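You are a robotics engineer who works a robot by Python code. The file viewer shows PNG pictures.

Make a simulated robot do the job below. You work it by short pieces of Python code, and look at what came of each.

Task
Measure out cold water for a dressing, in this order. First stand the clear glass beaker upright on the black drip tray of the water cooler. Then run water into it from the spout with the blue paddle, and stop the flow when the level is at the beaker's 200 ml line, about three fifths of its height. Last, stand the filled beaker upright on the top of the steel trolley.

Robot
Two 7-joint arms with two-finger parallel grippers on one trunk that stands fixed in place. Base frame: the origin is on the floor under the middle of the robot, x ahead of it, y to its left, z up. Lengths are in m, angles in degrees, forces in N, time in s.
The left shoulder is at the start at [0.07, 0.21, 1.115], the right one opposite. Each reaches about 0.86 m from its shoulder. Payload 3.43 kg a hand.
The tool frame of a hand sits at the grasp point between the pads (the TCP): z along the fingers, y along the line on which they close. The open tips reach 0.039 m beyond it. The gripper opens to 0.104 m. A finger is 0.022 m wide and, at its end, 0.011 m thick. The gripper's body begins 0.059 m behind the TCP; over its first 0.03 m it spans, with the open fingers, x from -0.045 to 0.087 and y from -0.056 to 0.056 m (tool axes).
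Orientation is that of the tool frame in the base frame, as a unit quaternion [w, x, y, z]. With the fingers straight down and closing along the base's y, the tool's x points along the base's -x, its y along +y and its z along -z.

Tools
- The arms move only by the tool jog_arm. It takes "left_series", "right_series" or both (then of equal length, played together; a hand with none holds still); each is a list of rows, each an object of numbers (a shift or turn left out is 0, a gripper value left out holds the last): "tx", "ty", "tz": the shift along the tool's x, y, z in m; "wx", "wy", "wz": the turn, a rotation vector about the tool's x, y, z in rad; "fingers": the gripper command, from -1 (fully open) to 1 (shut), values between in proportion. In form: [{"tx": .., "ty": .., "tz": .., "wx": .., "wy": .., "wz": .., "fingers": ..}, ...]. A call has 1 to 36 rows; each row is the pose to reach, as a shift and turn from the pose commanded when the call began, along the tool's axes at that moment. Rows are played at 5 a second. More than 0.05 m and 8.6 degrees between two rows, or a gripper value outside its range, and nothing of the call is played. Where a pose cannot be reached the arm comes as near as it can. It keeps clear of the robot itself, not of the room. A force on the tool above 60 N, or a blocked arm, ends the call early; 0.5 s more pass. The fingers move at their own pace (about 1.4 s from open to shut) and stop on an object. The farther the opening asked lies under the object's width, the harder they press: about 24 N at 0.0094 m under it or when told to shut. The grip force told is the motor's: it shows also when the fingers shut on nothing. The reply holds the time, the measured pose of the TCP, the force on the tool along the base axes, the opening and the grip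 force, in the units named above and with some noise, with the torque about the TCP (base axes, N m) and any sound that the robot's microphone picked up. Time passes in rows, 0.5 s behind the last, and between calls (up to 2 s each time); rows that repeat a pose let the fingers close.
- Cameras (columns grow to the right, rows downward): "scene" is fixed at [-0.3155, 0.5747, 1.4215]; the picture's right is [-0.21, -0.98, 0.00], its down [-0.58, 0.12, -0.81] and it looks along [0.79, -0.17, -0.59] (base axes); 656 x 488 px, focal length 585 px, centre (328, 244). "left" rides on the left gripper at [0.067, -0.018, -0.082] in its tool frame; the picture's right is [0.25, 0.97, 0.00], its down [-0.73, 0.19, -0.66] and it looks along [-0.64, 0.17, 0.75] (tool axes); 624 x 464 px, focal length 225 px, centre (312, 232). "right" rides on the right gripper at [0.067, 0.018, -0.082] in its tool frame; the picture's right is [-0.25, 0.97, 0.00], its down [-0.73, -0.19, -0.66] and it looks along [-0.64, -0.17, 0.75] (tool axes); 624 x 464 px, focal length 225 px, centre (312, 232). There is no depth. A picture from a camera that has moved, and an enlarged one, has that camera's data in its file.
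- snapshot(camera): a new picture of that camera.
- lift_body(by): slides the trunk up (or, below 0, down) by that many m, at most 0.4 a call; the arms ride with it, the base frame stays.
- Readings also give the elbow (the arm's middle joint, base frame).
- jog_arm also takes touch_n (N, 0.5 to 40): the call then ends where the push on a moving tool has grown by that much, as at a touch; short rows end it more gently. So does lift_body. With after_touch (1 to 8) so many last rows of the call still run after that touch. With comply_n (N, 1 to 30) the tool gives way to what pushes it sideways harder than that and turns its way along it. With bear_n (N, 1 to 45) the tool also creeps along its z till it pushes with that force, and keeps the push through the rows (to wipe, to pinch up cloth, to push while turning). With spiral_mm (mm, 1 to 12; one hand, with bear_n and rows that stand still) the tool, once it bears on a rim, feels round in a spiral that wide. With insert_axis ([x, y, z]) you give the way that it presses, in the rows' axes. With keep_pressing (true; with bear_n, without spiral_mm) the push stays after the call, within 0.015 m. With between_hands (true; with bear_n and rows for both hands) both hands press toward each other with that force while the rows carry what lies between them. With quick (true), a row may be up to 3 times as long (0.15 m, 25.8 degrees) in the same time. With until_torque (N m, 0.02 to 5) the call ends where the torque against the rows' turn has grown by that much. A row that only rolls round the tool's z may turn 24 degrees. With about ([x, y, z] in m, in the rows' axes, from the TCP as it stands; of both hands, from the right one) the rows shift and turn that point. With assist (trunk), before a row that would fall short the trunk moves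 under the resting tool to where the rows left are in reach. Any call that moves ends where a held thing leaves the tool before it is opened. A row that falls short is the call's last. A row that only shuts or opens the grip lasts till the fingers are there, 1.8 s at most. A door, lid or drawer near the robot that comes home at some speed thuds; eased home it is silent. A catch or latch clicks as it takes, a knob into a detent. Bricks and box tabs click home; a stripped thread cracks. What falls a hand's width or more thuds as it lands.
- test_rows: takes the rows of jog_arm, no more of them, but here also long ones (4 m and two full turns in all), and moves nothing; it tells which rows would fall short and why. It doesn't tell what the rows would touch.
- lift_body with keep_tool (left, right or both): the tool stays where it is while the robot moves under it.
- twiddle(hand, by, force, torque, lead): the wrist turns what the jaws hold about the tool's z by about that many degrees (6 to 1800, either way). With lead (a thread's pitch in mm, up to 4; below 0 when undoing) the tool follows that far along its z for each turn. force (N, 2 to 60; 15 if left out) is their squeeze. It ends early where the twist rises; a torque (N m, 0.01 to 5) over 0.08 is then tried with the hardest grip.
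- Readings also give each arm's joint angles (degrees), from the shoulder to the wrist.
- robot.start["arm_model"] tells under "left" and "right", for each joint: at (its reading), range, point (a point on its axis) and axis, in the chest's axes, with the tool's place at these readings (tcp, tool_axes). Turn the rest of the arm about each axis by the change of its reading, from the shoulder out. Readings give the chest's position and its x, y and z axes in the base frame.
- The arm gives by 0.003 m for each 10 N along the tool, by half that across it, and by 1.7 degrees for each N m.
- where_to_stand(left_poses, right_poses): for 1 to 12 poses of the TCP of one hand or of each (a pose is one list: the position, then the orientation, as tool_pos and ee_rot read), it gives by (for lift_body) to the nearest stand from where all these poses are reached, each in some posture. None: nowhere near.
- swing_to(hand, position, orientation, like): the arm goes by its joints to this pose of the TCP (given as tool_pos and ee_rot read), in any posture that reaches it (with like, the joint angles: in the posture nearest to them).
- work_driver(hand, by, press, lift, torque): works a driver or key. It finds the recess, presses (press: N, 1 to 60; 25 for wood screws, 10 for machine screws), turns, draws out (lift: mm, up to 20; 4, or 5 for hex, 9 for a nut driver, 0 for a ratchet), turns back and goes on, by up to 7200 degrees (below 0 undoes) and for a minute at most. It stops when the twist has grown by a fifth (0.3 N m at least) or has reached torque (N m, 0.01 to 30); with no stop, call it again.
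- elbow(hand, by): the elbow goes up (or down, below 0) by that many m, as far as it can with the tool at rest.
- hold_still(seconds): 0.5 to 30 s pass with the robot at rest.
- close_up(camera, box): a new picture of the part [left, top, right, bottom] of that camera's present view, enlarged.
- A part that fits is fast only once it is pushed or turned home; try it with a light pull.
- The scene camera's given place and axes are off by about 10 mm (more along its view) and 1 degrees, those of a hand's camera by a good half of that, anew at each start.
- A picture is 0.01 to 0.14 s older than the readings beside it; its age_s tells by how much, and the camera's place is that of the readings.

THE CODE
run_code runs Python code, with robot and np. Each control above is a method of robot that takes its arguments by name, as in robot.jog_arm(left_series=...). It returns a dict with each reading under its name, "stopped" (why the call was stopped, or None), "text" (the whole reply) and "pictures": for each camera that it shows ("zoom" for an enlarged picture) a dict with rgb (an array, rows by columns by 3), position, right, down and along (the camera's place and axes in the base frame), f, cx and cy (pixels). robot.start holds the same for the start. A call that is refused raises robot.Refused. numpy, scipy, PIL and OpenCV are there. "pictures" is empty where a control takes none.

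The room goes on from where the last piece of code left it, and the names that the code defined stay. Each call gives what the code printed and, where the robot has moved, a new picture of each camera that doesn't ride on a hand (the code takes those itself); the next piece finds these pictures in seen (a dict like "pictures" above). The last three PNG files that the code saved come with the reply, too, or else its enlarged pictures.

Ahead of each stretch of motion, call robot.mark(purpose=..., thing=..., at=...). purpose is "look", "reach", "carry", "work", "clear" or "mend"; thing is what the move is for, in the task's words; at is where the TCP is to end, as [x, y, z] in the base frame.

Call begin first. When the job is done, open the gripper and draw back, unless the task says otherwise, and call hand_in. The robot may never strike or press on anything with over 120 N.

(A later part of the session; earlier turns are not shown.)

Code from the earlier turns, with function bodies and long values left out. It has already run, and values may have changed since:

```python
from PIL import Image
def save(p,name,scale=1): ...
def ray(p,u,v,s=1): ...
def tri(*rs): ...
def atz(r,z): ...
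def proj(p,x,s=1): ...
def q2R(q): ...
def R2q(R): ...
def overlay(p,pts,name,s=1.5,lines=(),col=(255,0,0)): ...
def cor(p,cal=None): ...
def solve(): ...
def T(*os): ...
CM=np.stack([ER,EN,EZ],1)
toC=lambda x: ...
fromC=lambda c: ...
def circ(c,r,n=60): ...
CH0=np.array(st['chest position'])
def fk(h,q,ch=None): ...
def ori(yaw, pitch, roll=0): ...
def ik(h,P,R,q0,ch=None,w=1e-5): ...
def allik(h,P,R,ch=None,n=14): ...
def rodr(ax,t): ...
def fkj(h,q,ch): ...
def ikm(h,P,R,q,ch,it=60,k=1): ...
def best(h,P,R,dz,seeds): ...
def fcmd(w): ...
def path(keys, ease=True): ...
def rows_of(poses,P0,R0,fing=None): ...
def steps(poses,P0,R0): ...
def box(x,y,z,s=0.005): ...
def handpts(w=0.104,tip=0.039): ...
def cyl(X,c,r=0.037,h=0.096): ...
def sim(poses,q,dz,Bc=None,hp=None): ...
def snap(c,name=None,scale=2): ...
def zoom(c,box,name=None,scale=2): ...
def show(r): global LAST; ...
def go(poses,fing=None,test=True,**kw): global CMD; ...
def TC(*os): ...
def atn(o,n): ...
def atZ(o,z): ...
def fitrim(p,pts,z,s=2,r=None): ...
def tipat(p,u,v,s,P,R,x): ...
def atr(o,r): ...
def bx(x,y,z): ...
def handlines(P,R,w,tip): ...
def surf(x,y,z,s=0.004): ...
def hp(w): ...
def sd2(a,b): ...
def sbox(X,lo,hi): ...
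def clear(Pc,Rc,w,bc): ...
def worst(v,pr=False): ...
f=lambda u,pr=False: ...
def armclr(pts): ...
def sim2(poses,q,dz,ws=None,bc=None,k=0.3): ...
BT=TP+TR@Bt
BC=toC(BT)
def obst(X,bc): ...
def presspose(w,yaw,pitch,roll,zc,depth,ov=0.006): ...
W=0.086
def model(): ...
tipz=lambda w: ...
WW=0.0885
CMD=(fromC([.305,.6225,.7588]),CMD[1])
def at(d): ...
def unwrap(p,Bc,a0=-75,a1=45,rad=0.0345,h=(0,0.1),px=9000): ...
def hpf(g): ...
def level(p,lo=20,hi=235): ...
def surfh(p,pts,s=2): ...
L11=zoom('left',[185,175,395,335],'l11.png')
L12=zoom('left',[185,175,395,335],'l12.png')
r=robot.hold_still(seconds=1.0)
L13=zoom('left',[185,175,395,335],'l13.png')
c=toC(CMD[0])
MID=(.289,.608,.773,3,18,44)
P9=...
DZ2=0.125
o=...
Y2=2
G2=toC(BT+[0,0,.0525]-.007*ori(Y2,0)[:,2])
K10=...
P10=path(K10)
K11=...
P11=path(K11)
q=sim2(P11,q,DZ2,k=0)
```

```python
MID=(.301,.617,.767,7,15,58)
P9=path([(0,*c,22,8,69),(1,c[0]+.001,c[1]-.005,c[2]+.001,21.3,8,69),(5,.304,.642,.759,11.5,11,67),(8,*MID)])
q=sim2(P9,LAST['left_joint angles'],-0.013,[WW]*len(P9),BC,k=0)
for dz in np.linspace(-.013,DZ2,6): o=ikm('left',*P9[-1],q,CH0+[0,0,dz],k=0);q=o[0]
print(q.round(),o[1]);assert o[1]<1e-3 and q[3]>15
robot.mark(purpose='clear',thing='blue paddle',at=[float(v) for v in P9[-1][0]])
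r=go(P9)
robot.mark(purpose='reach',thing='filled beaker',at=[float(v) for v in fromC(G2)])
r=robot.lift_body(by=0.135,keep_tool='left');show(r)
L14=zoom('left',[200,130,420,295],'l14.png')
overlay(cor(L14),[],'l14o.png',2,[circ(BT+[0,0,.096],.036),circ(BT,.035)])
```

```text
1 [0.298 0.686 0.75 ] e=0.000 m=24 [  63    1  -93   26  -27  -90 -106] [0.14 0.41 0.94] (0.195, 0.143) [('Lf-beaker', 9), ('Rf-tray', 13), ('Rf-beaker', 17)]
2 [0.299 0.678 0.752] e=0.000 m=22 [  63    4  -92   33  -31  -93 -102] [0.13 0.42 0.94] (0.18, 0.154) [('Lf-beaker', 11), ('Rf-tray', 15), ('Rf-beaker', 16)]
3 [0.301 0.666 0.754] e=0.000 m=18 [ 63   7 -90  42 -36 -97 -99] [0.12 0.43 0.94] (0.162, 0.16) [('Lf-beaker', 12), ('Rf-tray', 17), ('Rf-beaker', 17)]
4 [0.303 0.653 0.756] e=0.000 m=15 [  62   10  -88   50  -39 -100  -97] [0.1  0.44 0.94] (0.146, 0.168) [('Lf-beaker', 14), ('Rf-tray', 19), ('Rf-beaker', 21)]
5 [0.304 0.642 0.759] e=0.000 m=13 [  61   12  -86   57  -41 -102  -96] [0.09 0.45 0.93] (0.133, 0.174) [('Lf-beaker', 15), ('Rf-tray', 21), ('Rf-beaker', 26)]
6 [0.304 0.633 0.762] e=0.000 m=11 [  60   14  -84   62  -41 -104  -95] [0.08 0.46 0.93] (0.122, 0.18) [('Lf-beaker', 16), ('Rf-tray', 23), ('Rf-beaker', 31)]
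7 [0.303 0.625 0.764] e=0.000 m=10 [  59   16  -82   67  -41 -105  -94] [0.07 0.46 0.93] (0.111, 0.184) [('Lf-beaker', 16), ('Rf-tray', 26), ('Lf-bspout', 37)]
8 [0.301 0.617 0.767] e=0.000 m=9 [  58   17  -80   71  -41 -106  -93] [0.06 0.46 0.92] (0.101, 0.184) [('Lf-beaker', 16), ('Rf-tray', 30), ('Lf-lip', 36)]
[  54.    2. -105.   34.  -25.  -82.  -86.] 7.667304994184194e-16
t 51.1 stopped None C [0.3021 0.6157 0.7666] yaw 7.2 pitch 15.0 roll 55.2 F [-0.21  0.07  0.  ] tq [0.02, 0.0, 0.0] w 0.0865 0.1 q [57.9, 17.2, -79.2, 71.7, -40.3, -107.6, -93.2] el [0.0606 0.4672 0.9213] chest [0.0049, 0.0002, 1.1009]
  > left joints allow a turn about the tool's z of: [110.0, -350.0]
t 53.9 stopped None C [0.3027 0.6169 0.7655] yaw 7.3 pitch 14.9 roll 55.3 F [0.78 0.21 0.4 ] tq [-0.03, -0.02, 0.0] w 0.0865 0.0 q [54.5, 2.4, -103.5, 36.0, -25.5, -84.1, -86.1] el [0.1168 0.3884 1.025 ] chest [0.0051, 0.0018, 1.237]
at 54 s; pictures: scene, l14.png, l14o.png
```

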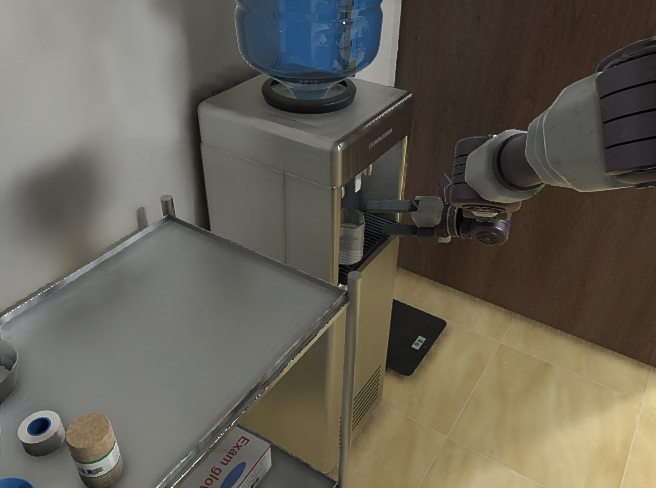

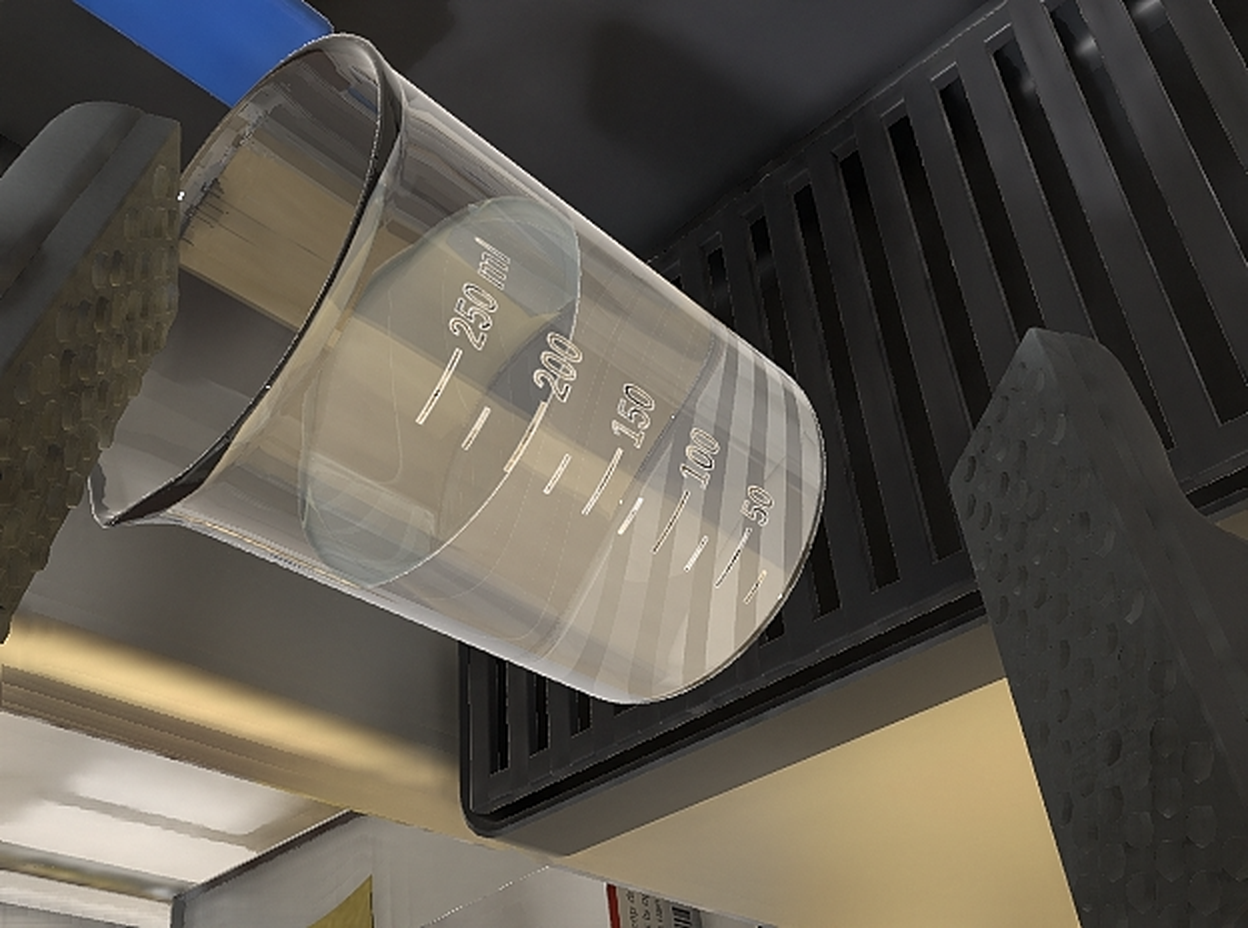

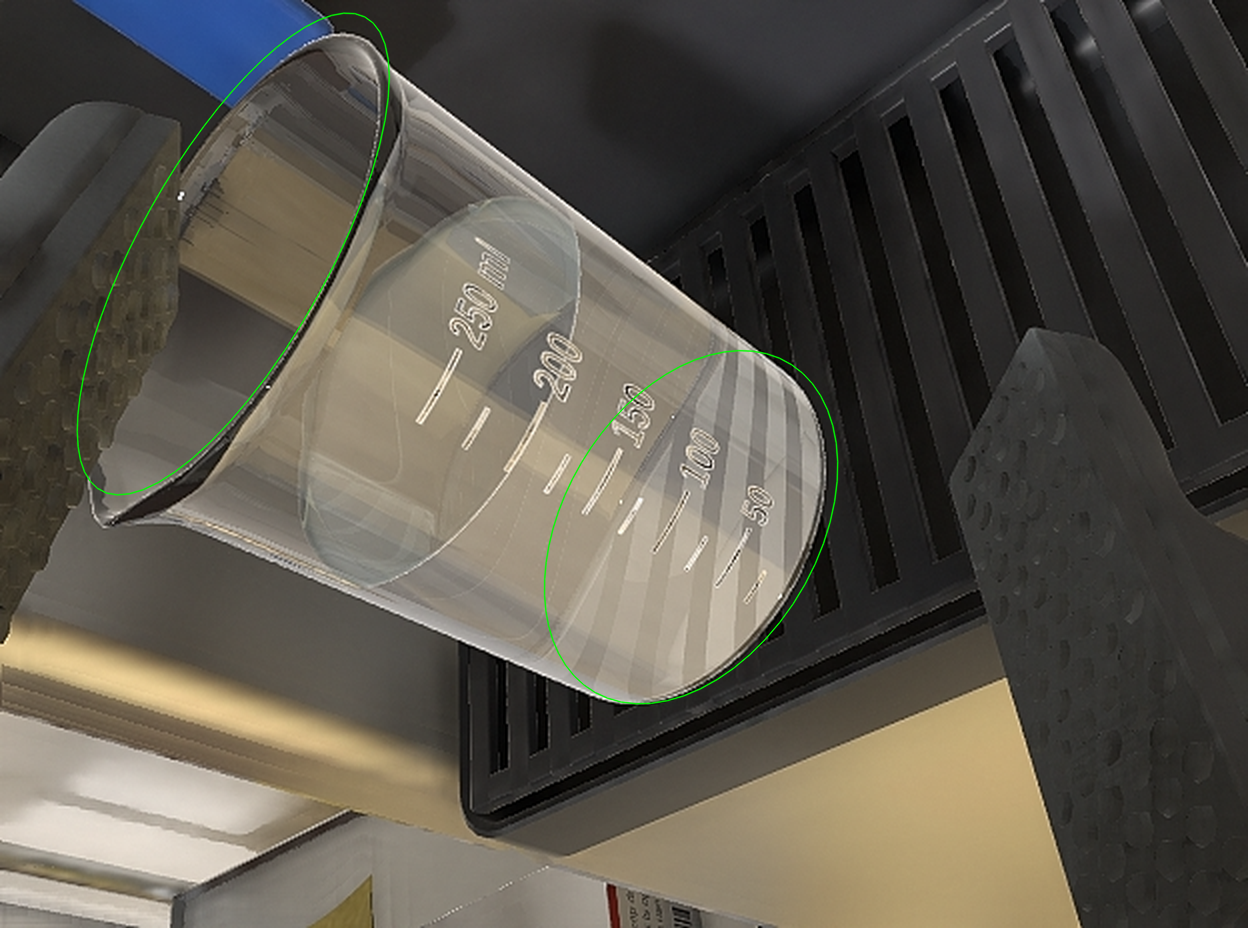

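```python
CMD=(fromC([.3017,.617,.7665]),CMD[1]);DZ2=0.123
G2=np.array([.2470,.6803,.7295]);Y2=3
K10=[(0,.3017,.617,.7665,7,15,58),(1,.299,.614,.769,6.7,15.5,54),(5,.272,.604,.779,4.5,21,24),(8,.2515,.617,.765,Y2,25,3),(11,.2486,.652,.742,Y2,27,0),(14,G2[0],G2[1]-.002,G2[2]+.0005,Y2,27,0),(15,*G2,Y2,27,0)]
P10=path(K10);print(steps(P10,*CMD).max(0))
q=sim2(P10,LAST['left_joint angles'],DZ2,[WW]*len(P10),BC,k=0)
mn=min(min(v for k,v in clear(P@CM,CM.T@R,WW,BC).items() if 'stream' not in k) for P,R in P10);print(mn)
assert mn>0.007 and steps(P10,*CMD).max(0)[1]<8.55
robot.mark(purpose='reach',thing='filled beaker',at=[float(v) for v in fromC(G2)])
r=go(P10+[P10[-1]],[fcmd(W)]*14+[fcmd(.081),fcmd(.056)])
L15=snap('left','l15.png');S15=zoom('scene',[320,170,440,290],'s15.png')
```

```text
[0.01580637 8.30348402]
1 [0.299 0.614 0.769] e=0.000 m=27 [  55    4 -103   39  -25  -85  -83] [0.11 0.4  1.03] (0.227, 0.215) [('Lf-beaker', 15), ('Lf-lip', 33), ('Rf-tray', 34)]
2 [0.294 0.611 0.772] e=0.000 m=27 [  55    7 -101   46  -24  -88  -79] [0.1  0.41 1.03] (0.215, 0.213) [('Lf-beaker', 14), ('Lf-lip', 26), ('Rf-tray', 40)]
3 [0.287 0.608 0.775] e=0.000 m=25 [ 54  11 -99  52 -22 -90 -74] [0.08 0.43 1.03] (0.201, 0.211) [('Lf-beaker', 13), ('Lf-lip', 20), ('Lf-bspout', 46)]
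4 [0.279 0.605 0.778] e=0.000 m=24 [ 54  14 -98  59 -19 -91 -69] [0.06 0.44 1.03] (0.189, 0.208) [('Lf-beaker', 15), ('Lf-lip', 16), ('Lf-left', 45)]
5 [0.272 0.604 0.779] e=0.000 m=23 [ 53  17 -97  63 -16 -92 -64] [0.05 0.45 1.03] (0.18, 0.203) [('Lf-lip', 16), ('Lf-beaker', 17), ('Lf-left', 37)]
6 [0.264 0.606 0.777] e=0.000 m=23 [ 53  19 -97  66 -13 -92 -59] [0.04 0.45 1.03] (0.171, 0.199) [('Lf-lip', 14), ('Lf-beaker', 17), ('Lf-left', 29)]
7 [0.256 0.611 0.771] e=0.000 m=25 [ 52  21 -97  67  -9 -90 -55] [0.02 0.46 1.03] (0.162, 0.195) [('Lf-lip', 13), ('Lf-beaker', 17), ('Lf-left', 21)]
8 [0.252 0.617 0.765] e=0.000 m=27 [ 52  22 -97  67  -7 -88 -52] [0.02 0.46 1.02] (0.156, 0.191) [('Lf-left', 16), ('Lf-lip', 17), ('Lf-beaker', 19)]
9 [0.25  0.627 0.758] e=0.000 m=30 [ 52  22 -96  64  -6 -85 -52] [0.02 0.46 1.02] (0.152, 0.186) [('Lf-left', 14), ('Rf-beaker', 15), ('Lf-beaker', 15)]
10 [0.249 0.64  0.749] e=0.000 m=34 [ 51  21 -96  60  -6 -81 -51] [0.02 0.46 1.02] (0.149, 0.176) [('Rf-beaker', 10), ('Lf-beaker', 11), ('Lf-left', 11)]
11 [0.249 0.652 0.742] e=0.000 m=37 [ 51  20 -96  56  -5 -78 -51] [0.02 0.45 1.02] (0.148, 0.167) [('Rf-beaker', 8), ('Lf-beaker', 10), ('Lf-left', 11)]
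12 [0.248 0.663 0.737] e=0.000 m=40 [ 51  20 -96  53  -5 -75 -51] [0.03 0.45 1.02] (0.147, 0.16) [('Rf-beaker', 8), ('Lf-left', 10), ('Lf-beaker', 10)]
13 [0.247 0.672 0.732] e=0.000 m=42 [ 51  19 -97  49  -5 -72 -51] [0.03 0.45 1.02] (0.147, 0.15) [('Rf-beaker', 8), ('Lf-left', 9), ('Lf-beaker', 10)]
14 [0.247 0.678 0.73 ] e=0.000 m=41 [ 51  18 -97  47  -5 -70 -51] [0.04 0.44 1.02] (0.148, 0.144) [('Rf-beaker', 8), ('Lf-left', 9), ('Lf-beaker', 10)]
15 [0.247 0.68  0.73 ] e=0.000 m=41 [ 51  18 -97  46  -5 -70 -52] [0.04 0.44 1.02] (0.148, 0.142) [('Rf-beaker', 8), ('Lf-left', 9), ('Lf-beaker', 10)]
0.008222258767634619
t 58.0 stopped None C [0.2475 0.6809 0.7272] yaw 3.4 pitch 27.3 roll 0.3 F [-0.   -0.14 -0.4 ] tq [0.0, -0.05, 0.0] w 0.0693 24.0 q [51.3, 18.3, -96.4, 47.6, -5.8, -71.1, -50.8] el [0.0331 0.4435 1.0167] chest [0.0058, 0.0026, 1.2367]
  > left joints allow a turn about the tool's z of: [190.0, -360.0]
at 58 s; pictures: scene, l15.png, s15.png
```

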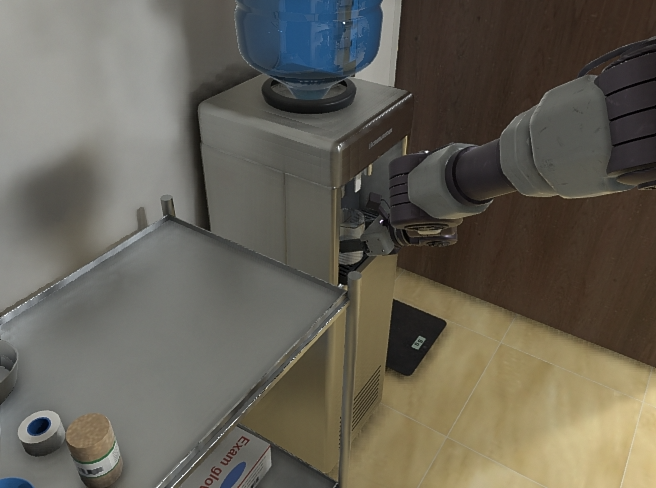

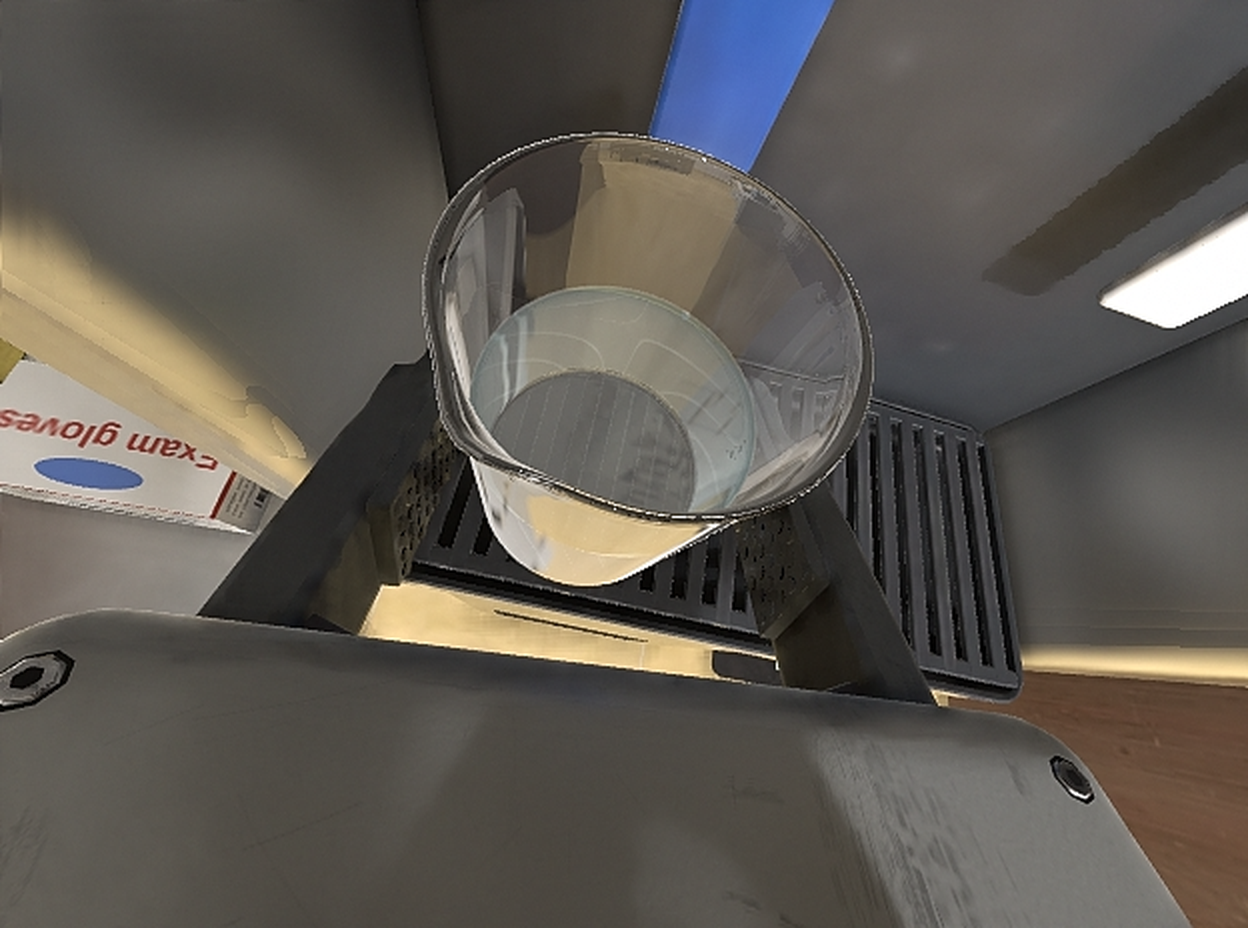

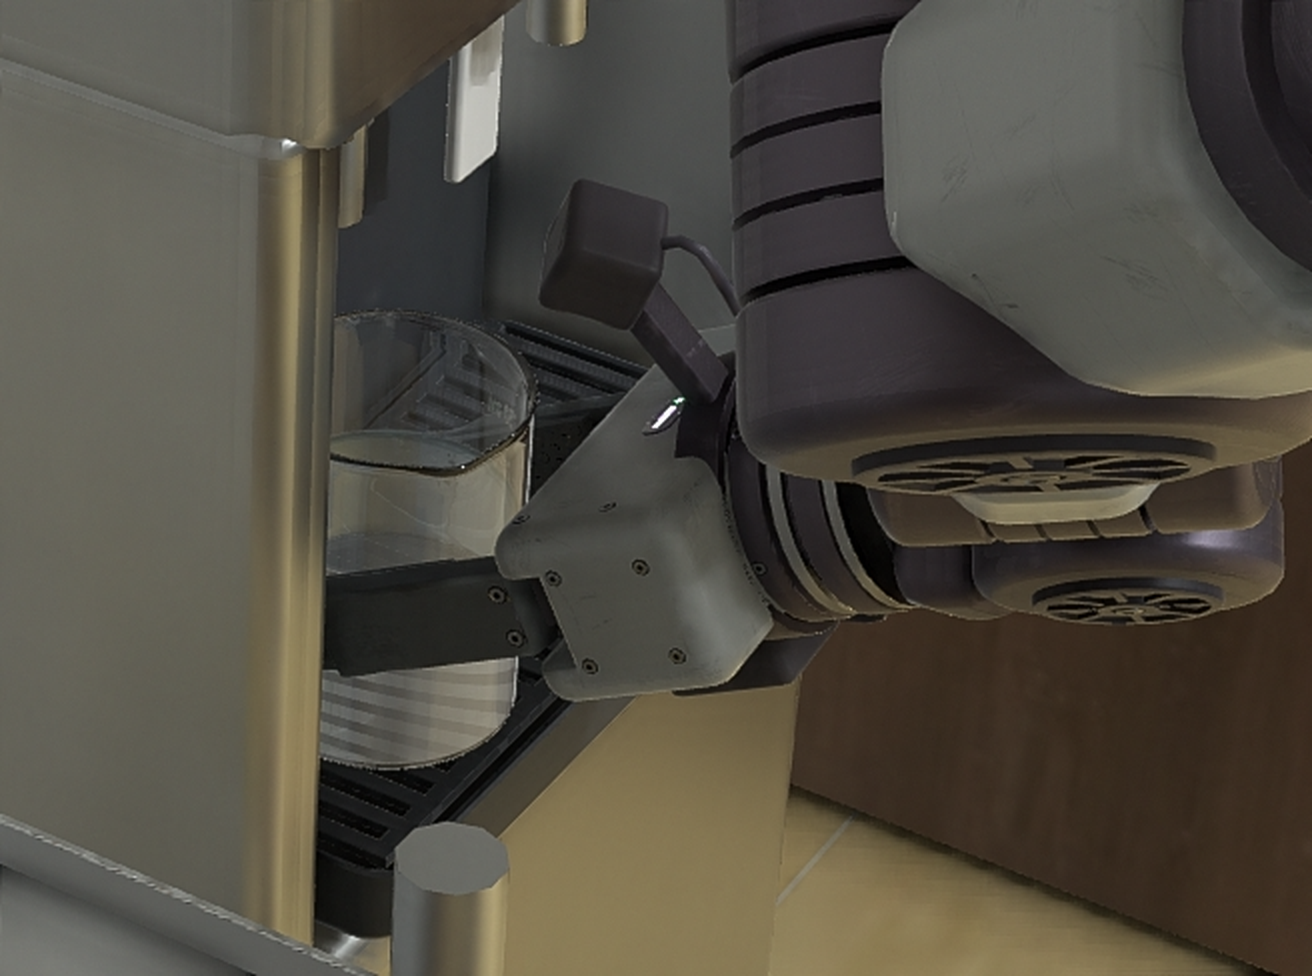

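```python
GP2=np.array(LAST['left_tool_pos']);GR2=q2R(LAST['left_ee_rot']);Bt2=GR2.T@(BT-GP2)
YE=13;E=(-.095,.635)
K11=[(0,*G2,Y2,27,0),(1,G2[0],G2[1]-.001,G2[2]+.005,Y2,27,0),(3,G2[0],G2[1]-.012,G2[2]+.015,Y2,27,0),(8,.245,.60,.752,0,27,0),(12,.228,.563,.80,-4,27,0),(17,.165,.558,.888,-4,27,0),(22,.055,.59,.924,2,27,0),(27,-.052,.625,.916,10,27,0),(31,E[0]+.002,E[1],.887,YE,27,0),(32,*E,.882,YE,27,0)]
P11=path(K11);print(steps(P11,*CMD).max(0))
PDN=[(fromC([*E,.869]),ori(YE,27))]
PUP=[(fromC([E[0]+.007,E[1]-.03,.91]),ori(YE,27)),(fromC([E[0]+.02,E[1]-.05,.96]),ori(YE-3,27))]
q=sim2(P11+PDN+PUP,LAST['left_joint angles'],DZ2,k=0)
print(robot.test_rows(left_series=rows_of(P11+PDN+PUP,*CMD))['text'])
bk=np.vstack([circ([0,0,h],.036,24) for h in(0,.03,.06,.096)])
for i,(P,R) in enumerate(P11+PDN):
    X=np.vstack([v@R.T+P for v in hp(.07).values()]+[bk+P+R@Bt2])@CM
    print(i+1,'head %.3f wall %.3f post %.3f rim %.3f'%(sbox(X,[.147,.645,.89],[.46,.96,.99]).min(),sbox(X,[.147,.645,0],[.179,.96,.99]).min(),sd2(np.hypot(X[:,0],X[:,1]-.529)-.011,X[:,2]-.86).min(),min(sbox(X,[-.012,.52,0],[.005,.94,.832]).min(),sbox(X,[-.7,.52,0],[.005,.542,.832]).min())),end=' | ')
```

```text
[0.02611108 1.79699089]
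1 [0.247 0.679 0.734] e=0.000 m=42 [ 52  19 -97  48  -6 -71 -51] [0.03 0.45 1.02] (0.149, 0.143) 
2 [0.247 0.675 0.74 ] e=0.000 m=42 [ 52  20 -96  51  -6 -73 -51] [0.03 0.45 1.02] (0.148, 0.147) 
3 [0.247 0.668 0.744] e=0.000 m=40 [ 52  21 -96  54  -7 -75 -51] [0.03 0.46 1.02] (0.148, 0.154) 
4 [0.247 0.658 0.746] e=0.000 m=38 [ 52  21 -96  57  -7 -77 -51] [0.02 0.46 1.02] (0.148, 0.161) 
5 [0.247 0.644 0.748] e=0.000 m=35 [ 52  22 -97  61  -6 -80 -50] [0.02 0.46 1.02] (0.147, 0.171) 
6 [0.246 0.628 0.749] e=0.000 m=33 [ 51  22 -97  64  -6 -82 -50] [0.01 0.46 1.02] (0.147, 0.183) 
7 [0.246 0.613 0.75 ] e=0.000 m=30 [ 51  23 -98  68  -6 -85 -49] [0.01 0.46 1.02] (0.147, 0.192) 
8 [0.245 0.6   0.752] e=0.000 m=28 [ 51  23 -99  71  -6 -87 -49] [0.01 0.46 1.02] (0.148, 0.198) 
9 [0.243 0.588 0.758] e=0.000 m=26 [  52   24 -100   75   -6  -89  -49] [0.   0.47 1.02] (0.148, 0.202) 
10 [0.239 0.577 0.77 ] e=0.000 m=23 [  52   26 -101   81   -6  -92  -49] [-0.01  0.47  1.03] (0.15, 0.205) 
11 [0.234 0.568 0.785] e=0.000 m=20 [  53   28 -101   86   -7  -95  -49] [-0.01  0.48  1.04] (0.153, 0.207) 
12 [0.228 0.563 0.8  ] e=0.000 m=18 [  53   30 -100   91   -7  -97  -50] [-0.02  0.49  1.04] (0.156, 0.208) 
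13 [0.22  0.561 0.817] e=0.000 m=16 [ 54  32 -99  95  -7 -99 -51] [-0.03  0.49  1.05] (0.159, 0.209) 
14 [0.209 0.56  0.836] e=0.000 m=13 [  54   35  -97  101   -8 -102  -53] [-0.05  0.5   1.05] (0.164, 0.211) 
15 [0.196 0.559 0.856] e=0.000 m=11 [  54   38  -95  106   -8 -104  -54] [-0.07  0.51  1.06] (0.17, 0.214) 
16 [0.181 0.558 0.875] e=0.000 m=9 [  54   41  -94  111   -7 -106  -56] [-0.08  0.51  1.07] (0.176, 0.22) 
17 [0.165 0.558 0.888] e=0.000 m=8 [  54   44  -93  115   -7 -107  -57] [-0.1   0.51  1.07] (0.182, 0.226) 
18 [0.147 0.56  0.898] e=0.000 m=7 [  54   47  -93  119   -7 -108  -57] [-0.12  0.52  1.08] (0.186, 0.231) 
19 [0.125 0.566 0.908] e=0.000 m=6 [  53   51  -92  122   -6 -109  -58] [-0.14  0.52  1.09] (0.19, 0.236) 
20 [0.102 0.574 0.916] e=0.000 m=7 [  53   55  -92  125   -6 -108  -58] [-0.16  0.52  1.1 ] (0.193, 0.24) 
21 [0.078 0.582 0.922] e=0.000 m=7 [  53   59  -91  126   -5 -108  -58] [-0.18  0.52  1.11] (0.193, 0.245) 
22 [0.055 0.59  0.924] e=0.000 m=9 [  52   62  -92  127   -5 -106  -57] [-0.2   0.52  1.12] (0.192, 0.249) 
23 [0.032 0.597 0.924] e=0.000 m=10 [  52   65  -92  128   -5 -105  -56] [-0.22  0.52  1.13] (0.187, 0.25) 
24 [0.008 0.605 0.922] e=0.000 m=12 [  51   69  -93  128   -5 -103  -54] [-0.24  0.51  1.14] (0.18, 0.251) 
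25 [-0.015  0.613  0.921] e=0.000 m=14 [  51   72  -93  128   -5 -101  -52] [-0.25  0.51  1.15] (0.173, 0.253) 
26 [-0.036  0.62   0.919] e=0.000 m=16 [ 50  74 -94 127  -5 -99 -51] [-0.26  0.5   1.16] (0.167, 0.256) 
27 [-0.052  0.625  0.916] e=0.000 m=17 [ 50  76 -94 127  -5 -98 -49] [-0.27  0.5   1.16] (0.164, 0.259) 
28 [-0.066  0.629  0.911] e=0.000 m=18 [ 50  77 -95 126  -7 -97 -47] [-0.28  0.5   1.17] (0.159, 0.263) 
29 [-0.078  0.632  0.903] e=0.000 m=19 [ 50  78 -96 125  -9 -95 -43] [-0.28  0.5   1.17] (0.152, 0.267) 
30 [-0.088  0.634  0.894] e=0.000 m=21 [ 50  78 -98 123 -12 -94 -39] [-0.28  0.49  1.17] (0.145, 0.27) 
31 [-0.093  0.635  0.887] e=0.000 m=21 [ 51  78 -99 122 -14 -94 -35] [-0.28  0.5   1.17] (0.14, 0.273) 
32 [-0.095  0.635  0.882] e=0.000 m=22 [  52   77 -100  121  -17  -93  -33] [-0.28  0.5   1.17] (0.137, 0.274) 
33 [-0.095  0.635  0.869] e=0.000 m=22 [  52   75 -102  119  -20  -93  -28] [-0.27  0.5   1.16] (0.126, 0.274) 
34 [-0.088  0.605  0.91 ] e=0.000 m=14 [  47   79  -95  130  -10 -100  -41] [-0.29  0.49  1.17] (0.172, 0.29) 
35 [-0.075  0.585  0.96 ] e=0.000 m=4 [  48   82  -92  140   -5 -104  -51] [-0.3   0.49  1.18] (0.224, 0.31) 
every row is in reach
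1 head 0.026 wall 0.018 post 0.189 rim 0.188 | 2 head 0.022 wall 0.019 post 0.189 rim 0.188 | 3 head 0.022 wall 0.019 post 0.188 rim 0.188 | 4 head 0.029 wall 0.018 post 0.186 rim 0.188 | 5 head 0.041 wall 0.018 post 0.184 rim 0.187 | 6 head 0.056 wall 0.020 post 0.182 rim 0.186 | 7 head 0.069 wall 0.020 post 0.180 rim 0.185 | 8 head 0.080 wall 0.024 post 0.178 rim 0.184 | 9 head 0.088 wall 0.031 post 0.175 rim 0.181 | 10 head 0.079 wall 0.038 post 0.170 rim 0.176 | 11 head 0.069 wall 0.044 post 0.164 rim 0.170 | 12 head 0.060 wall 0.048 post 0.158 rim 0.163 | 13 head 0.050 wall 0.049 post 0.150 rim 0.156 | 14 head 0.043 wall 0.048 post 0.140 rim 0.145 | 15 head 0.043 wall 0.046 post 0.127 rim 0.135 | 16 head 0.044 wall 0.044 post 0.115 rim 0.127 | 17 head 0.044 wall 0.044 post 0.104 rim 0.119 | 18 head 0.042 wall 0.042 post 0.092 rim 0.106 | 19 head 0.039 wall 0.039 post 0.080 rim 0.089 | 20 head 0.041 wall 0.041 post 0.068 rim 0.070 | 21 head 0.039 wall 0.039 post 0.053 rim 0.054 | 22 head 0.052 wall 0.052 post 0.043 rim 0.043 | 23 head 0.072 wall 0.072 post 0.037 rim 0.040 | 24 head 0.094 wall 0.094 post 0.038 rim 0.039 | 25 head 0.116 wall 0.116 post 0.046 rim 0.038 | 26 head 0.134 wall 0.134 post 0.052 rim 0.035 | 27 head 0.146 wall 0.146 post 0.050 rim 0.033 | 28 head 0.157 wall 0.157 post 0.050 rim 0.033 | 29 head 0.167 wall 0.167 post 0.050 rim 0.037 | 30 head 0.175 wall 0.175 post 0.049 rim 0.042 | 31 head 0.180 wall 0.180 post 0.048 rim 0.046 | 32 head 0.182 wall 0.182 post 0.047 rim 0.043 | 33 head 0.182 wall 0.182 post 0.037 rim 0.030 |
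at 58 s; pictures: scene
```

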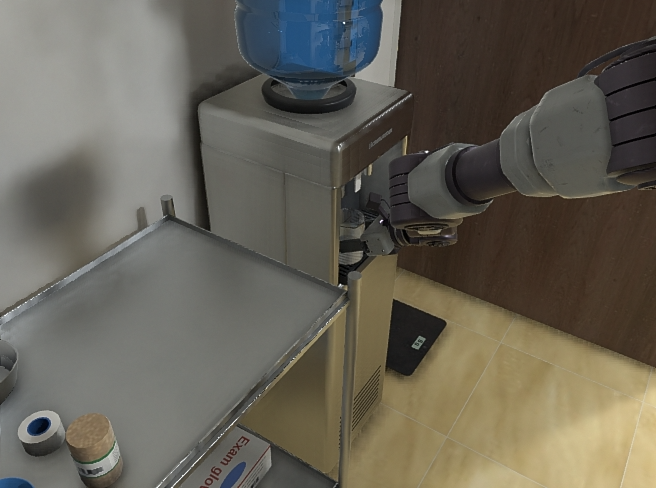

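```python
robot.mark(purpose='carry',thing='filled beaker',at=[float(v) for v in fromC([*E,.869])])
r=go(P11)
if not r['stopped']:
    r=go([(fromC([*E,z]),ori(YE,27)) for z in(.8785,.8755,.873,.871,.8693,.8677,.866,.8645,.863)],touch_n=3)
L16=snap('left','l16.png');S16=zoom('scene',[190,210,370,345],'s16.png')
```

```text
t 64.9 stopped None C [-0.0935  0.6344  0.8834] yaw 13.4 pitch 27.2 roll 0.4 F [ 0.07 -0.21 -2.5 ] tq [-0.01, 0.0, -0.01] w 0.0693 23.4 q [48.9, 77.9, -96.8, 123.0, -14.1, -94.7, -36.1] el [-0.2817  0.4965  1.1655] chest [0.0041, 0.0039, 1.2351]
  > left joints allow a turn about the tool's z of: [140.0, -210.0]
t 67.2 stopped stopped in row 9 (left hand): the force on the tool changed by as much as was asked; the commanded pose now lies on the row's line, as far along as the tool got C [-0.0937  0.6352  0.8703] yaw 13.4 pitch 27.2 roll 0.4 F [-0.63  0.78 -3.2 ] tq [-0.04, -0.01, 0.01] w 0.0693 24.4 q [49.6, 76.2, -98.6, 120.8, -18.3, -94.3, -30.8] el [-0.2749  0.4988  1.1553] chest [0.0042, 0.0042, 1.235]
  > left joints allow a turn about the tool's z of: [150.0, -220.0]
  > stopped in row 9 (left hand): the force on the tool changed by as much as was asked; the commanded pose now lies on the row's line, as far along as the tool got
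at 67 s; pictures: scene, l16.png, s16.png
```

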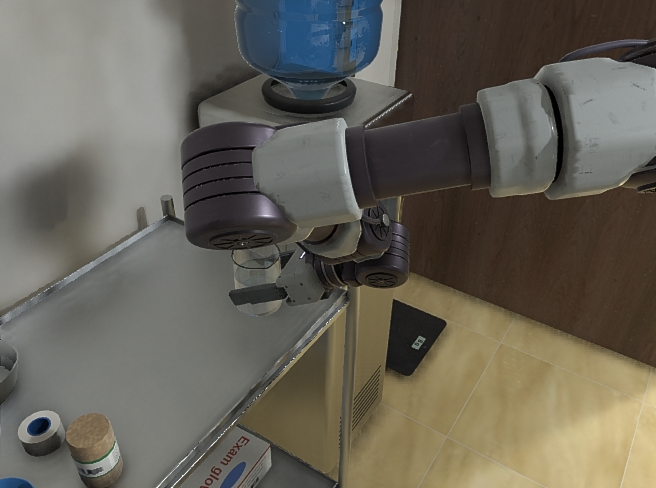

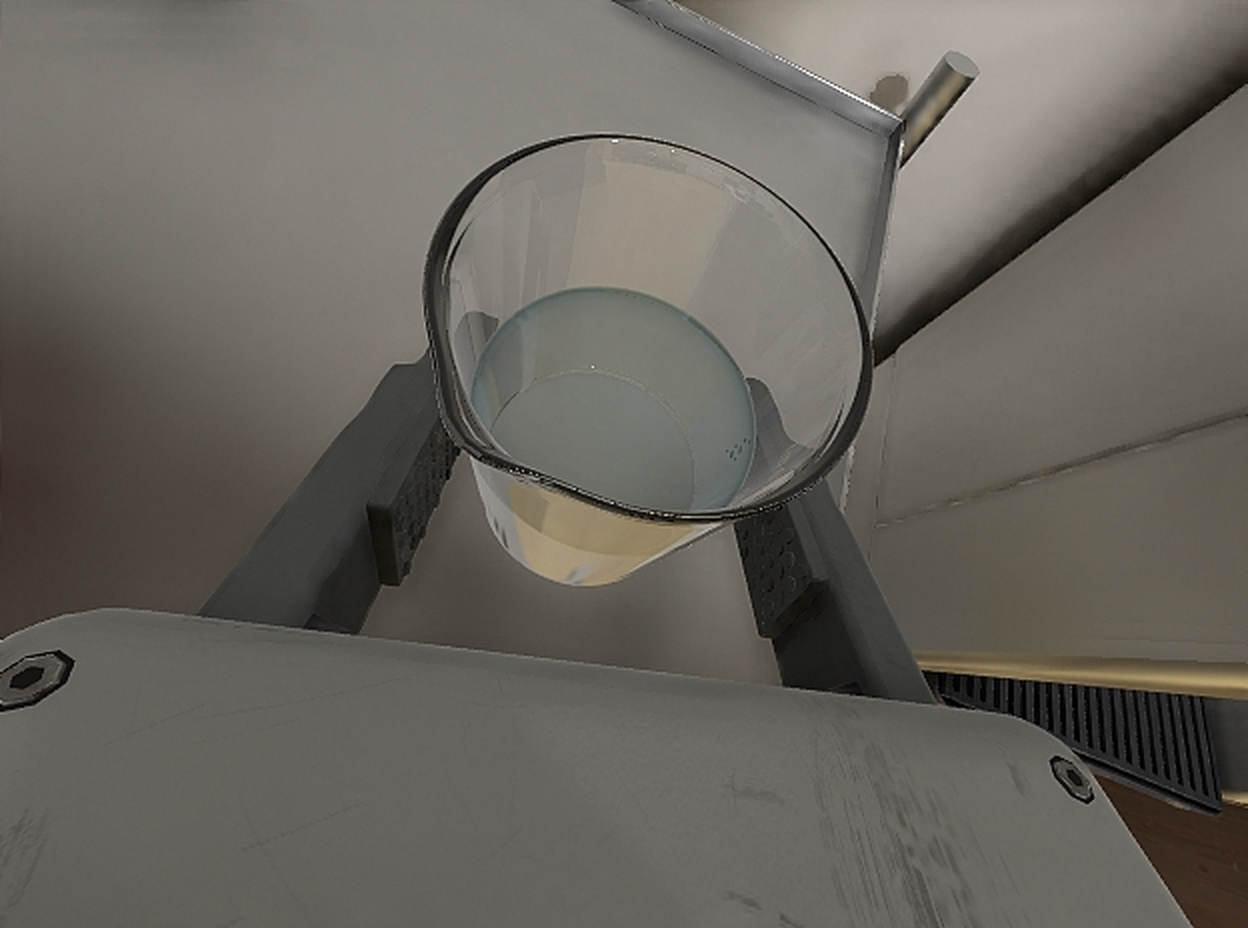

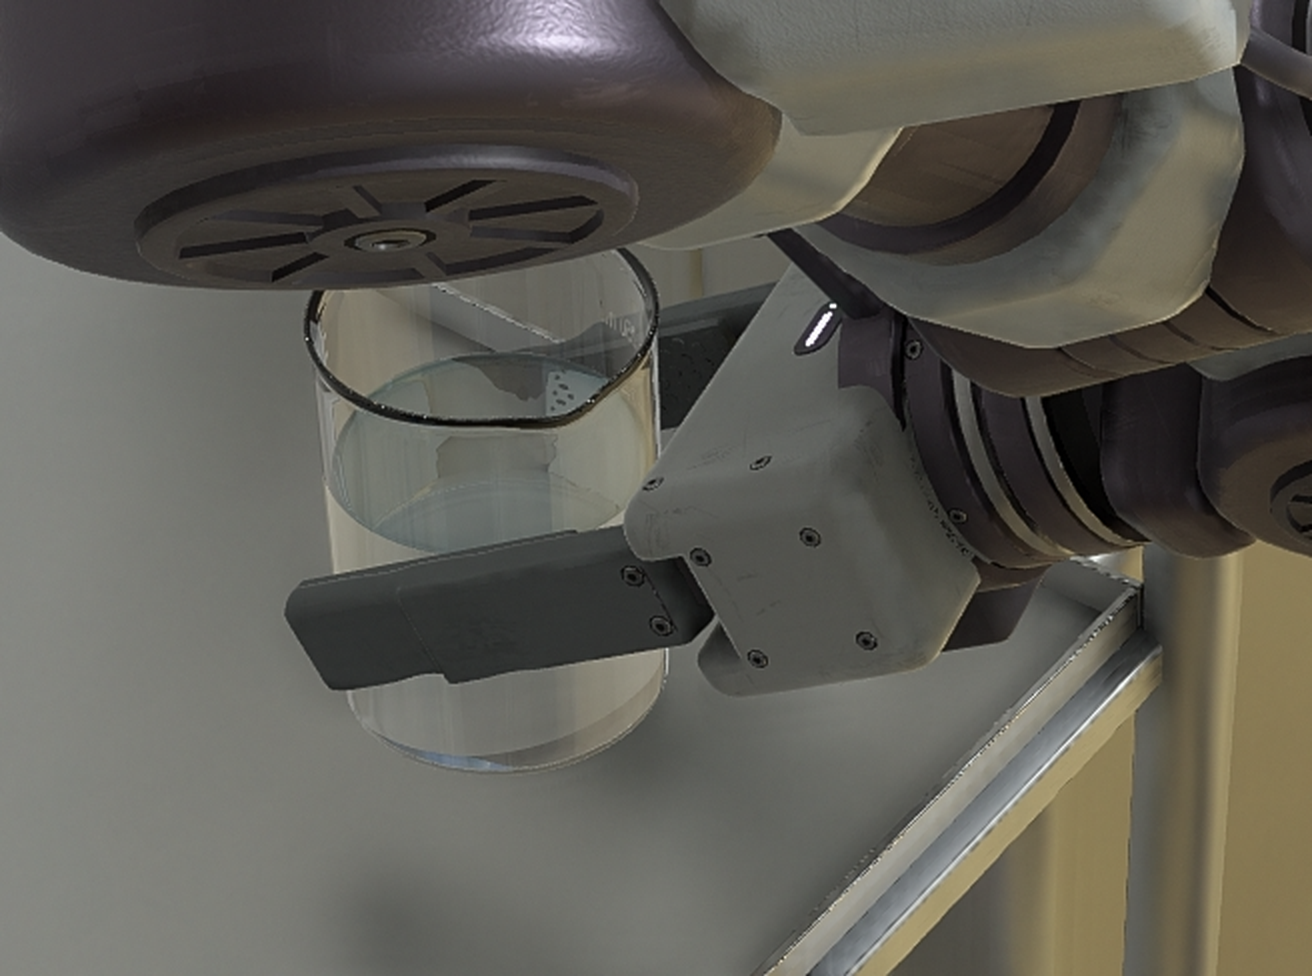

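```python
BE=np.array(LAST['left_tool_pos'])+q2R(LAST['left_ee_rot'])@Bt2;print(toC(BE))
CMD=(fromC([*E,.8703]),ori(YE,27))
P12=path([(0,*E,.8692,YE,27,0),(1,E[0]+.001,E[1]-.003,.876,YE,27,0),(5,E[0]+.007,E[1]-.024,.942,YE-1,27,0),(8,-.045,.595,.970,6,28,0),(12,.05,.562,.975,-4,30,0),(14,.066,.555,.975,-6,30,0)])
q=sim(P12,LAST['left_joint angles'],DZ2,BE,hp(.106))
mn=min(cyl(v@R.T+P,BE) for P,R in P12 for v in hp(.106).values());print(mn);assert mn>0.01
seat=(fromC([*E,.8692]),ori(YE,27))
robot.mark(purpose='clear',thing='filled beaker',at=[float(v) for v in P12[-1][0]])
r=go([seat,seat]+P12,[None]+[-1]*(len(P12)+1))
L17=snap('left','l17.png');S17=zoom('scene',[190,220,330,330],'s17.png');R17=zoom('right',[330,60,520,230],'r17.png')
```

```text
[-0.095   0.6418  0.8191]
1 [-0.094  0.632  0.876] e=0.000 m=21 [ 47  76 -95 121 -21 -94 -29] [-0.28  0.5   1.16] {'Lf': 0.017, 'Rf': 0.015, 'body': 0.017, 'cam': 0.06}
2 [-0.093  0.628  0.889] e=0.000 m=20 [ 44  78 -91 123 -18 -95 -34] [-0.29  0.49  1.16] {'Lf': 0.017, 'Rf': 0.015, 'body': 0.027, 'cam': 0.074}
3 [-0.092  0.622  0.908] e=0.000 m=17 [ 41  80 -86 127 -13 -96 -40] [-0.3   0.49  1.17] {'Lf': 0.017, 'Rf': 0.015, 'body': 0.04, 'cam': 0.093}
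4 [-0.09   0.617  0.927] e=0.000 m=13 [ 39  82 -83 131  -9 -98 -46] [-0.3   0.48  1.18] {'Lf': 0.017, 'Rf': 0.015, 'body': 0.054, 'cam': 0.112}
5 [-0.088  0.611  0.942] e=0.000 m=11 [ 37  83 -81 133  -6 -99 -50] [-0.31  0.48  1.18] {'Lf': 0.016, 'Rf': 0.016, 'body': 0.066, 'cam': 0.128}
6 [-0.08   0.606  0.954] e=0.000 m=8 [  37   83  -79  136   -4 -100  -53] [-0.31  0.48  1.18] {'Lf': 0.014, 'Rf': 0.027, 'body': 0.078, 'cam': 0.141}
7 [-0.063  0.601  0.964] e=0.000 m=6 [  36   82  -77  138   -2 -101  -58] [-0.31  0.48  1.18] {'Lf': 0.021, 'Rf': 0.048, 'body': 0.09, 'cam': 0.152}
8 [-0.045  0.595  0.97 ] e=0.000 m=5 [  36   81  -75  139   -2 -102  -61] [-0.3   0.48  1.17] {'Lf': 0.027, 'Rf': 0.069, 'body': 0.099, 'cam': 0.16}
9 [-0.022  0.587  0.972] e=0.000 m=4 [  37   78  -73  140   -2 -103  -64] [-0.29  0.49  1.16] {'Lf': 0.029, 'Rf': 0.093, 'body': 0.107, 'cam': 0.167}
10 [0.006 0.578 0.974] e=0.000 m=4 [  37   73  -72  140   -2 -105  -68] [-0.27  0.49  1.14] {'Lf': 0.033, 'Rf': 0.124, 'body': 0.119, 'cam': 0.176}
11 [0.032 0.569 0.975] e=0.000 m=4 [  38   69  -70  140   -2 -107  -71] [-0.25  0.5   1.12] {'Lf': 0.05, 'Rf': 0.153, 'body': 0.133, 'cam': 0.188}
12 [0.05  0.562 0.975] e=0.000 m=4 [  38   66  -69  140   -3 -107  -72] [-0.24  0.5   1.11] {'Lf': 0.066, 'Rf': 0.173, 'body': 0.143, 'cam': 0.197}
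13 [0.06  0.558 0.975] e=0.000 m=4 [  38   65  -69  140   -4 -108  -73] [-0.23  0.5   1.1 ] {'Lf': 0.076, 'Rf': 0.185, 'body': 0.149, 'cam': 0.202}
14 [0.066 0.555 0.975] e=0.000 m=4 [  38   64  -68  140   -5 -108  -73] [-0.23  0.5   1.1 ] {'Lf': 0.082, 'Rf': 0.191, 'body': 0.153, 'cam': 0.206}
0.01397454789337437
t 71.4 stopped None C [0.0689 0.5534 0.9752] yaw -5.8 pitch 30.2 roll 0.3 F [-0.07 -0.78 -0.8 ] tq [-0.02, 0.01, -0.02] w 0.1036 0.1 q [52.5, 64.3, -87.4, 140.7, 2.5, -109.8, -72.2] el [-0.2122  0.5188  1.1276] chest [0.0037, 0.0036, 1.2361]
  > left joints allow a turn about the tool's z of: [100.0, -240.0]
at 71 s; pictures: scene, l17.png, s17.png, r17.png
```

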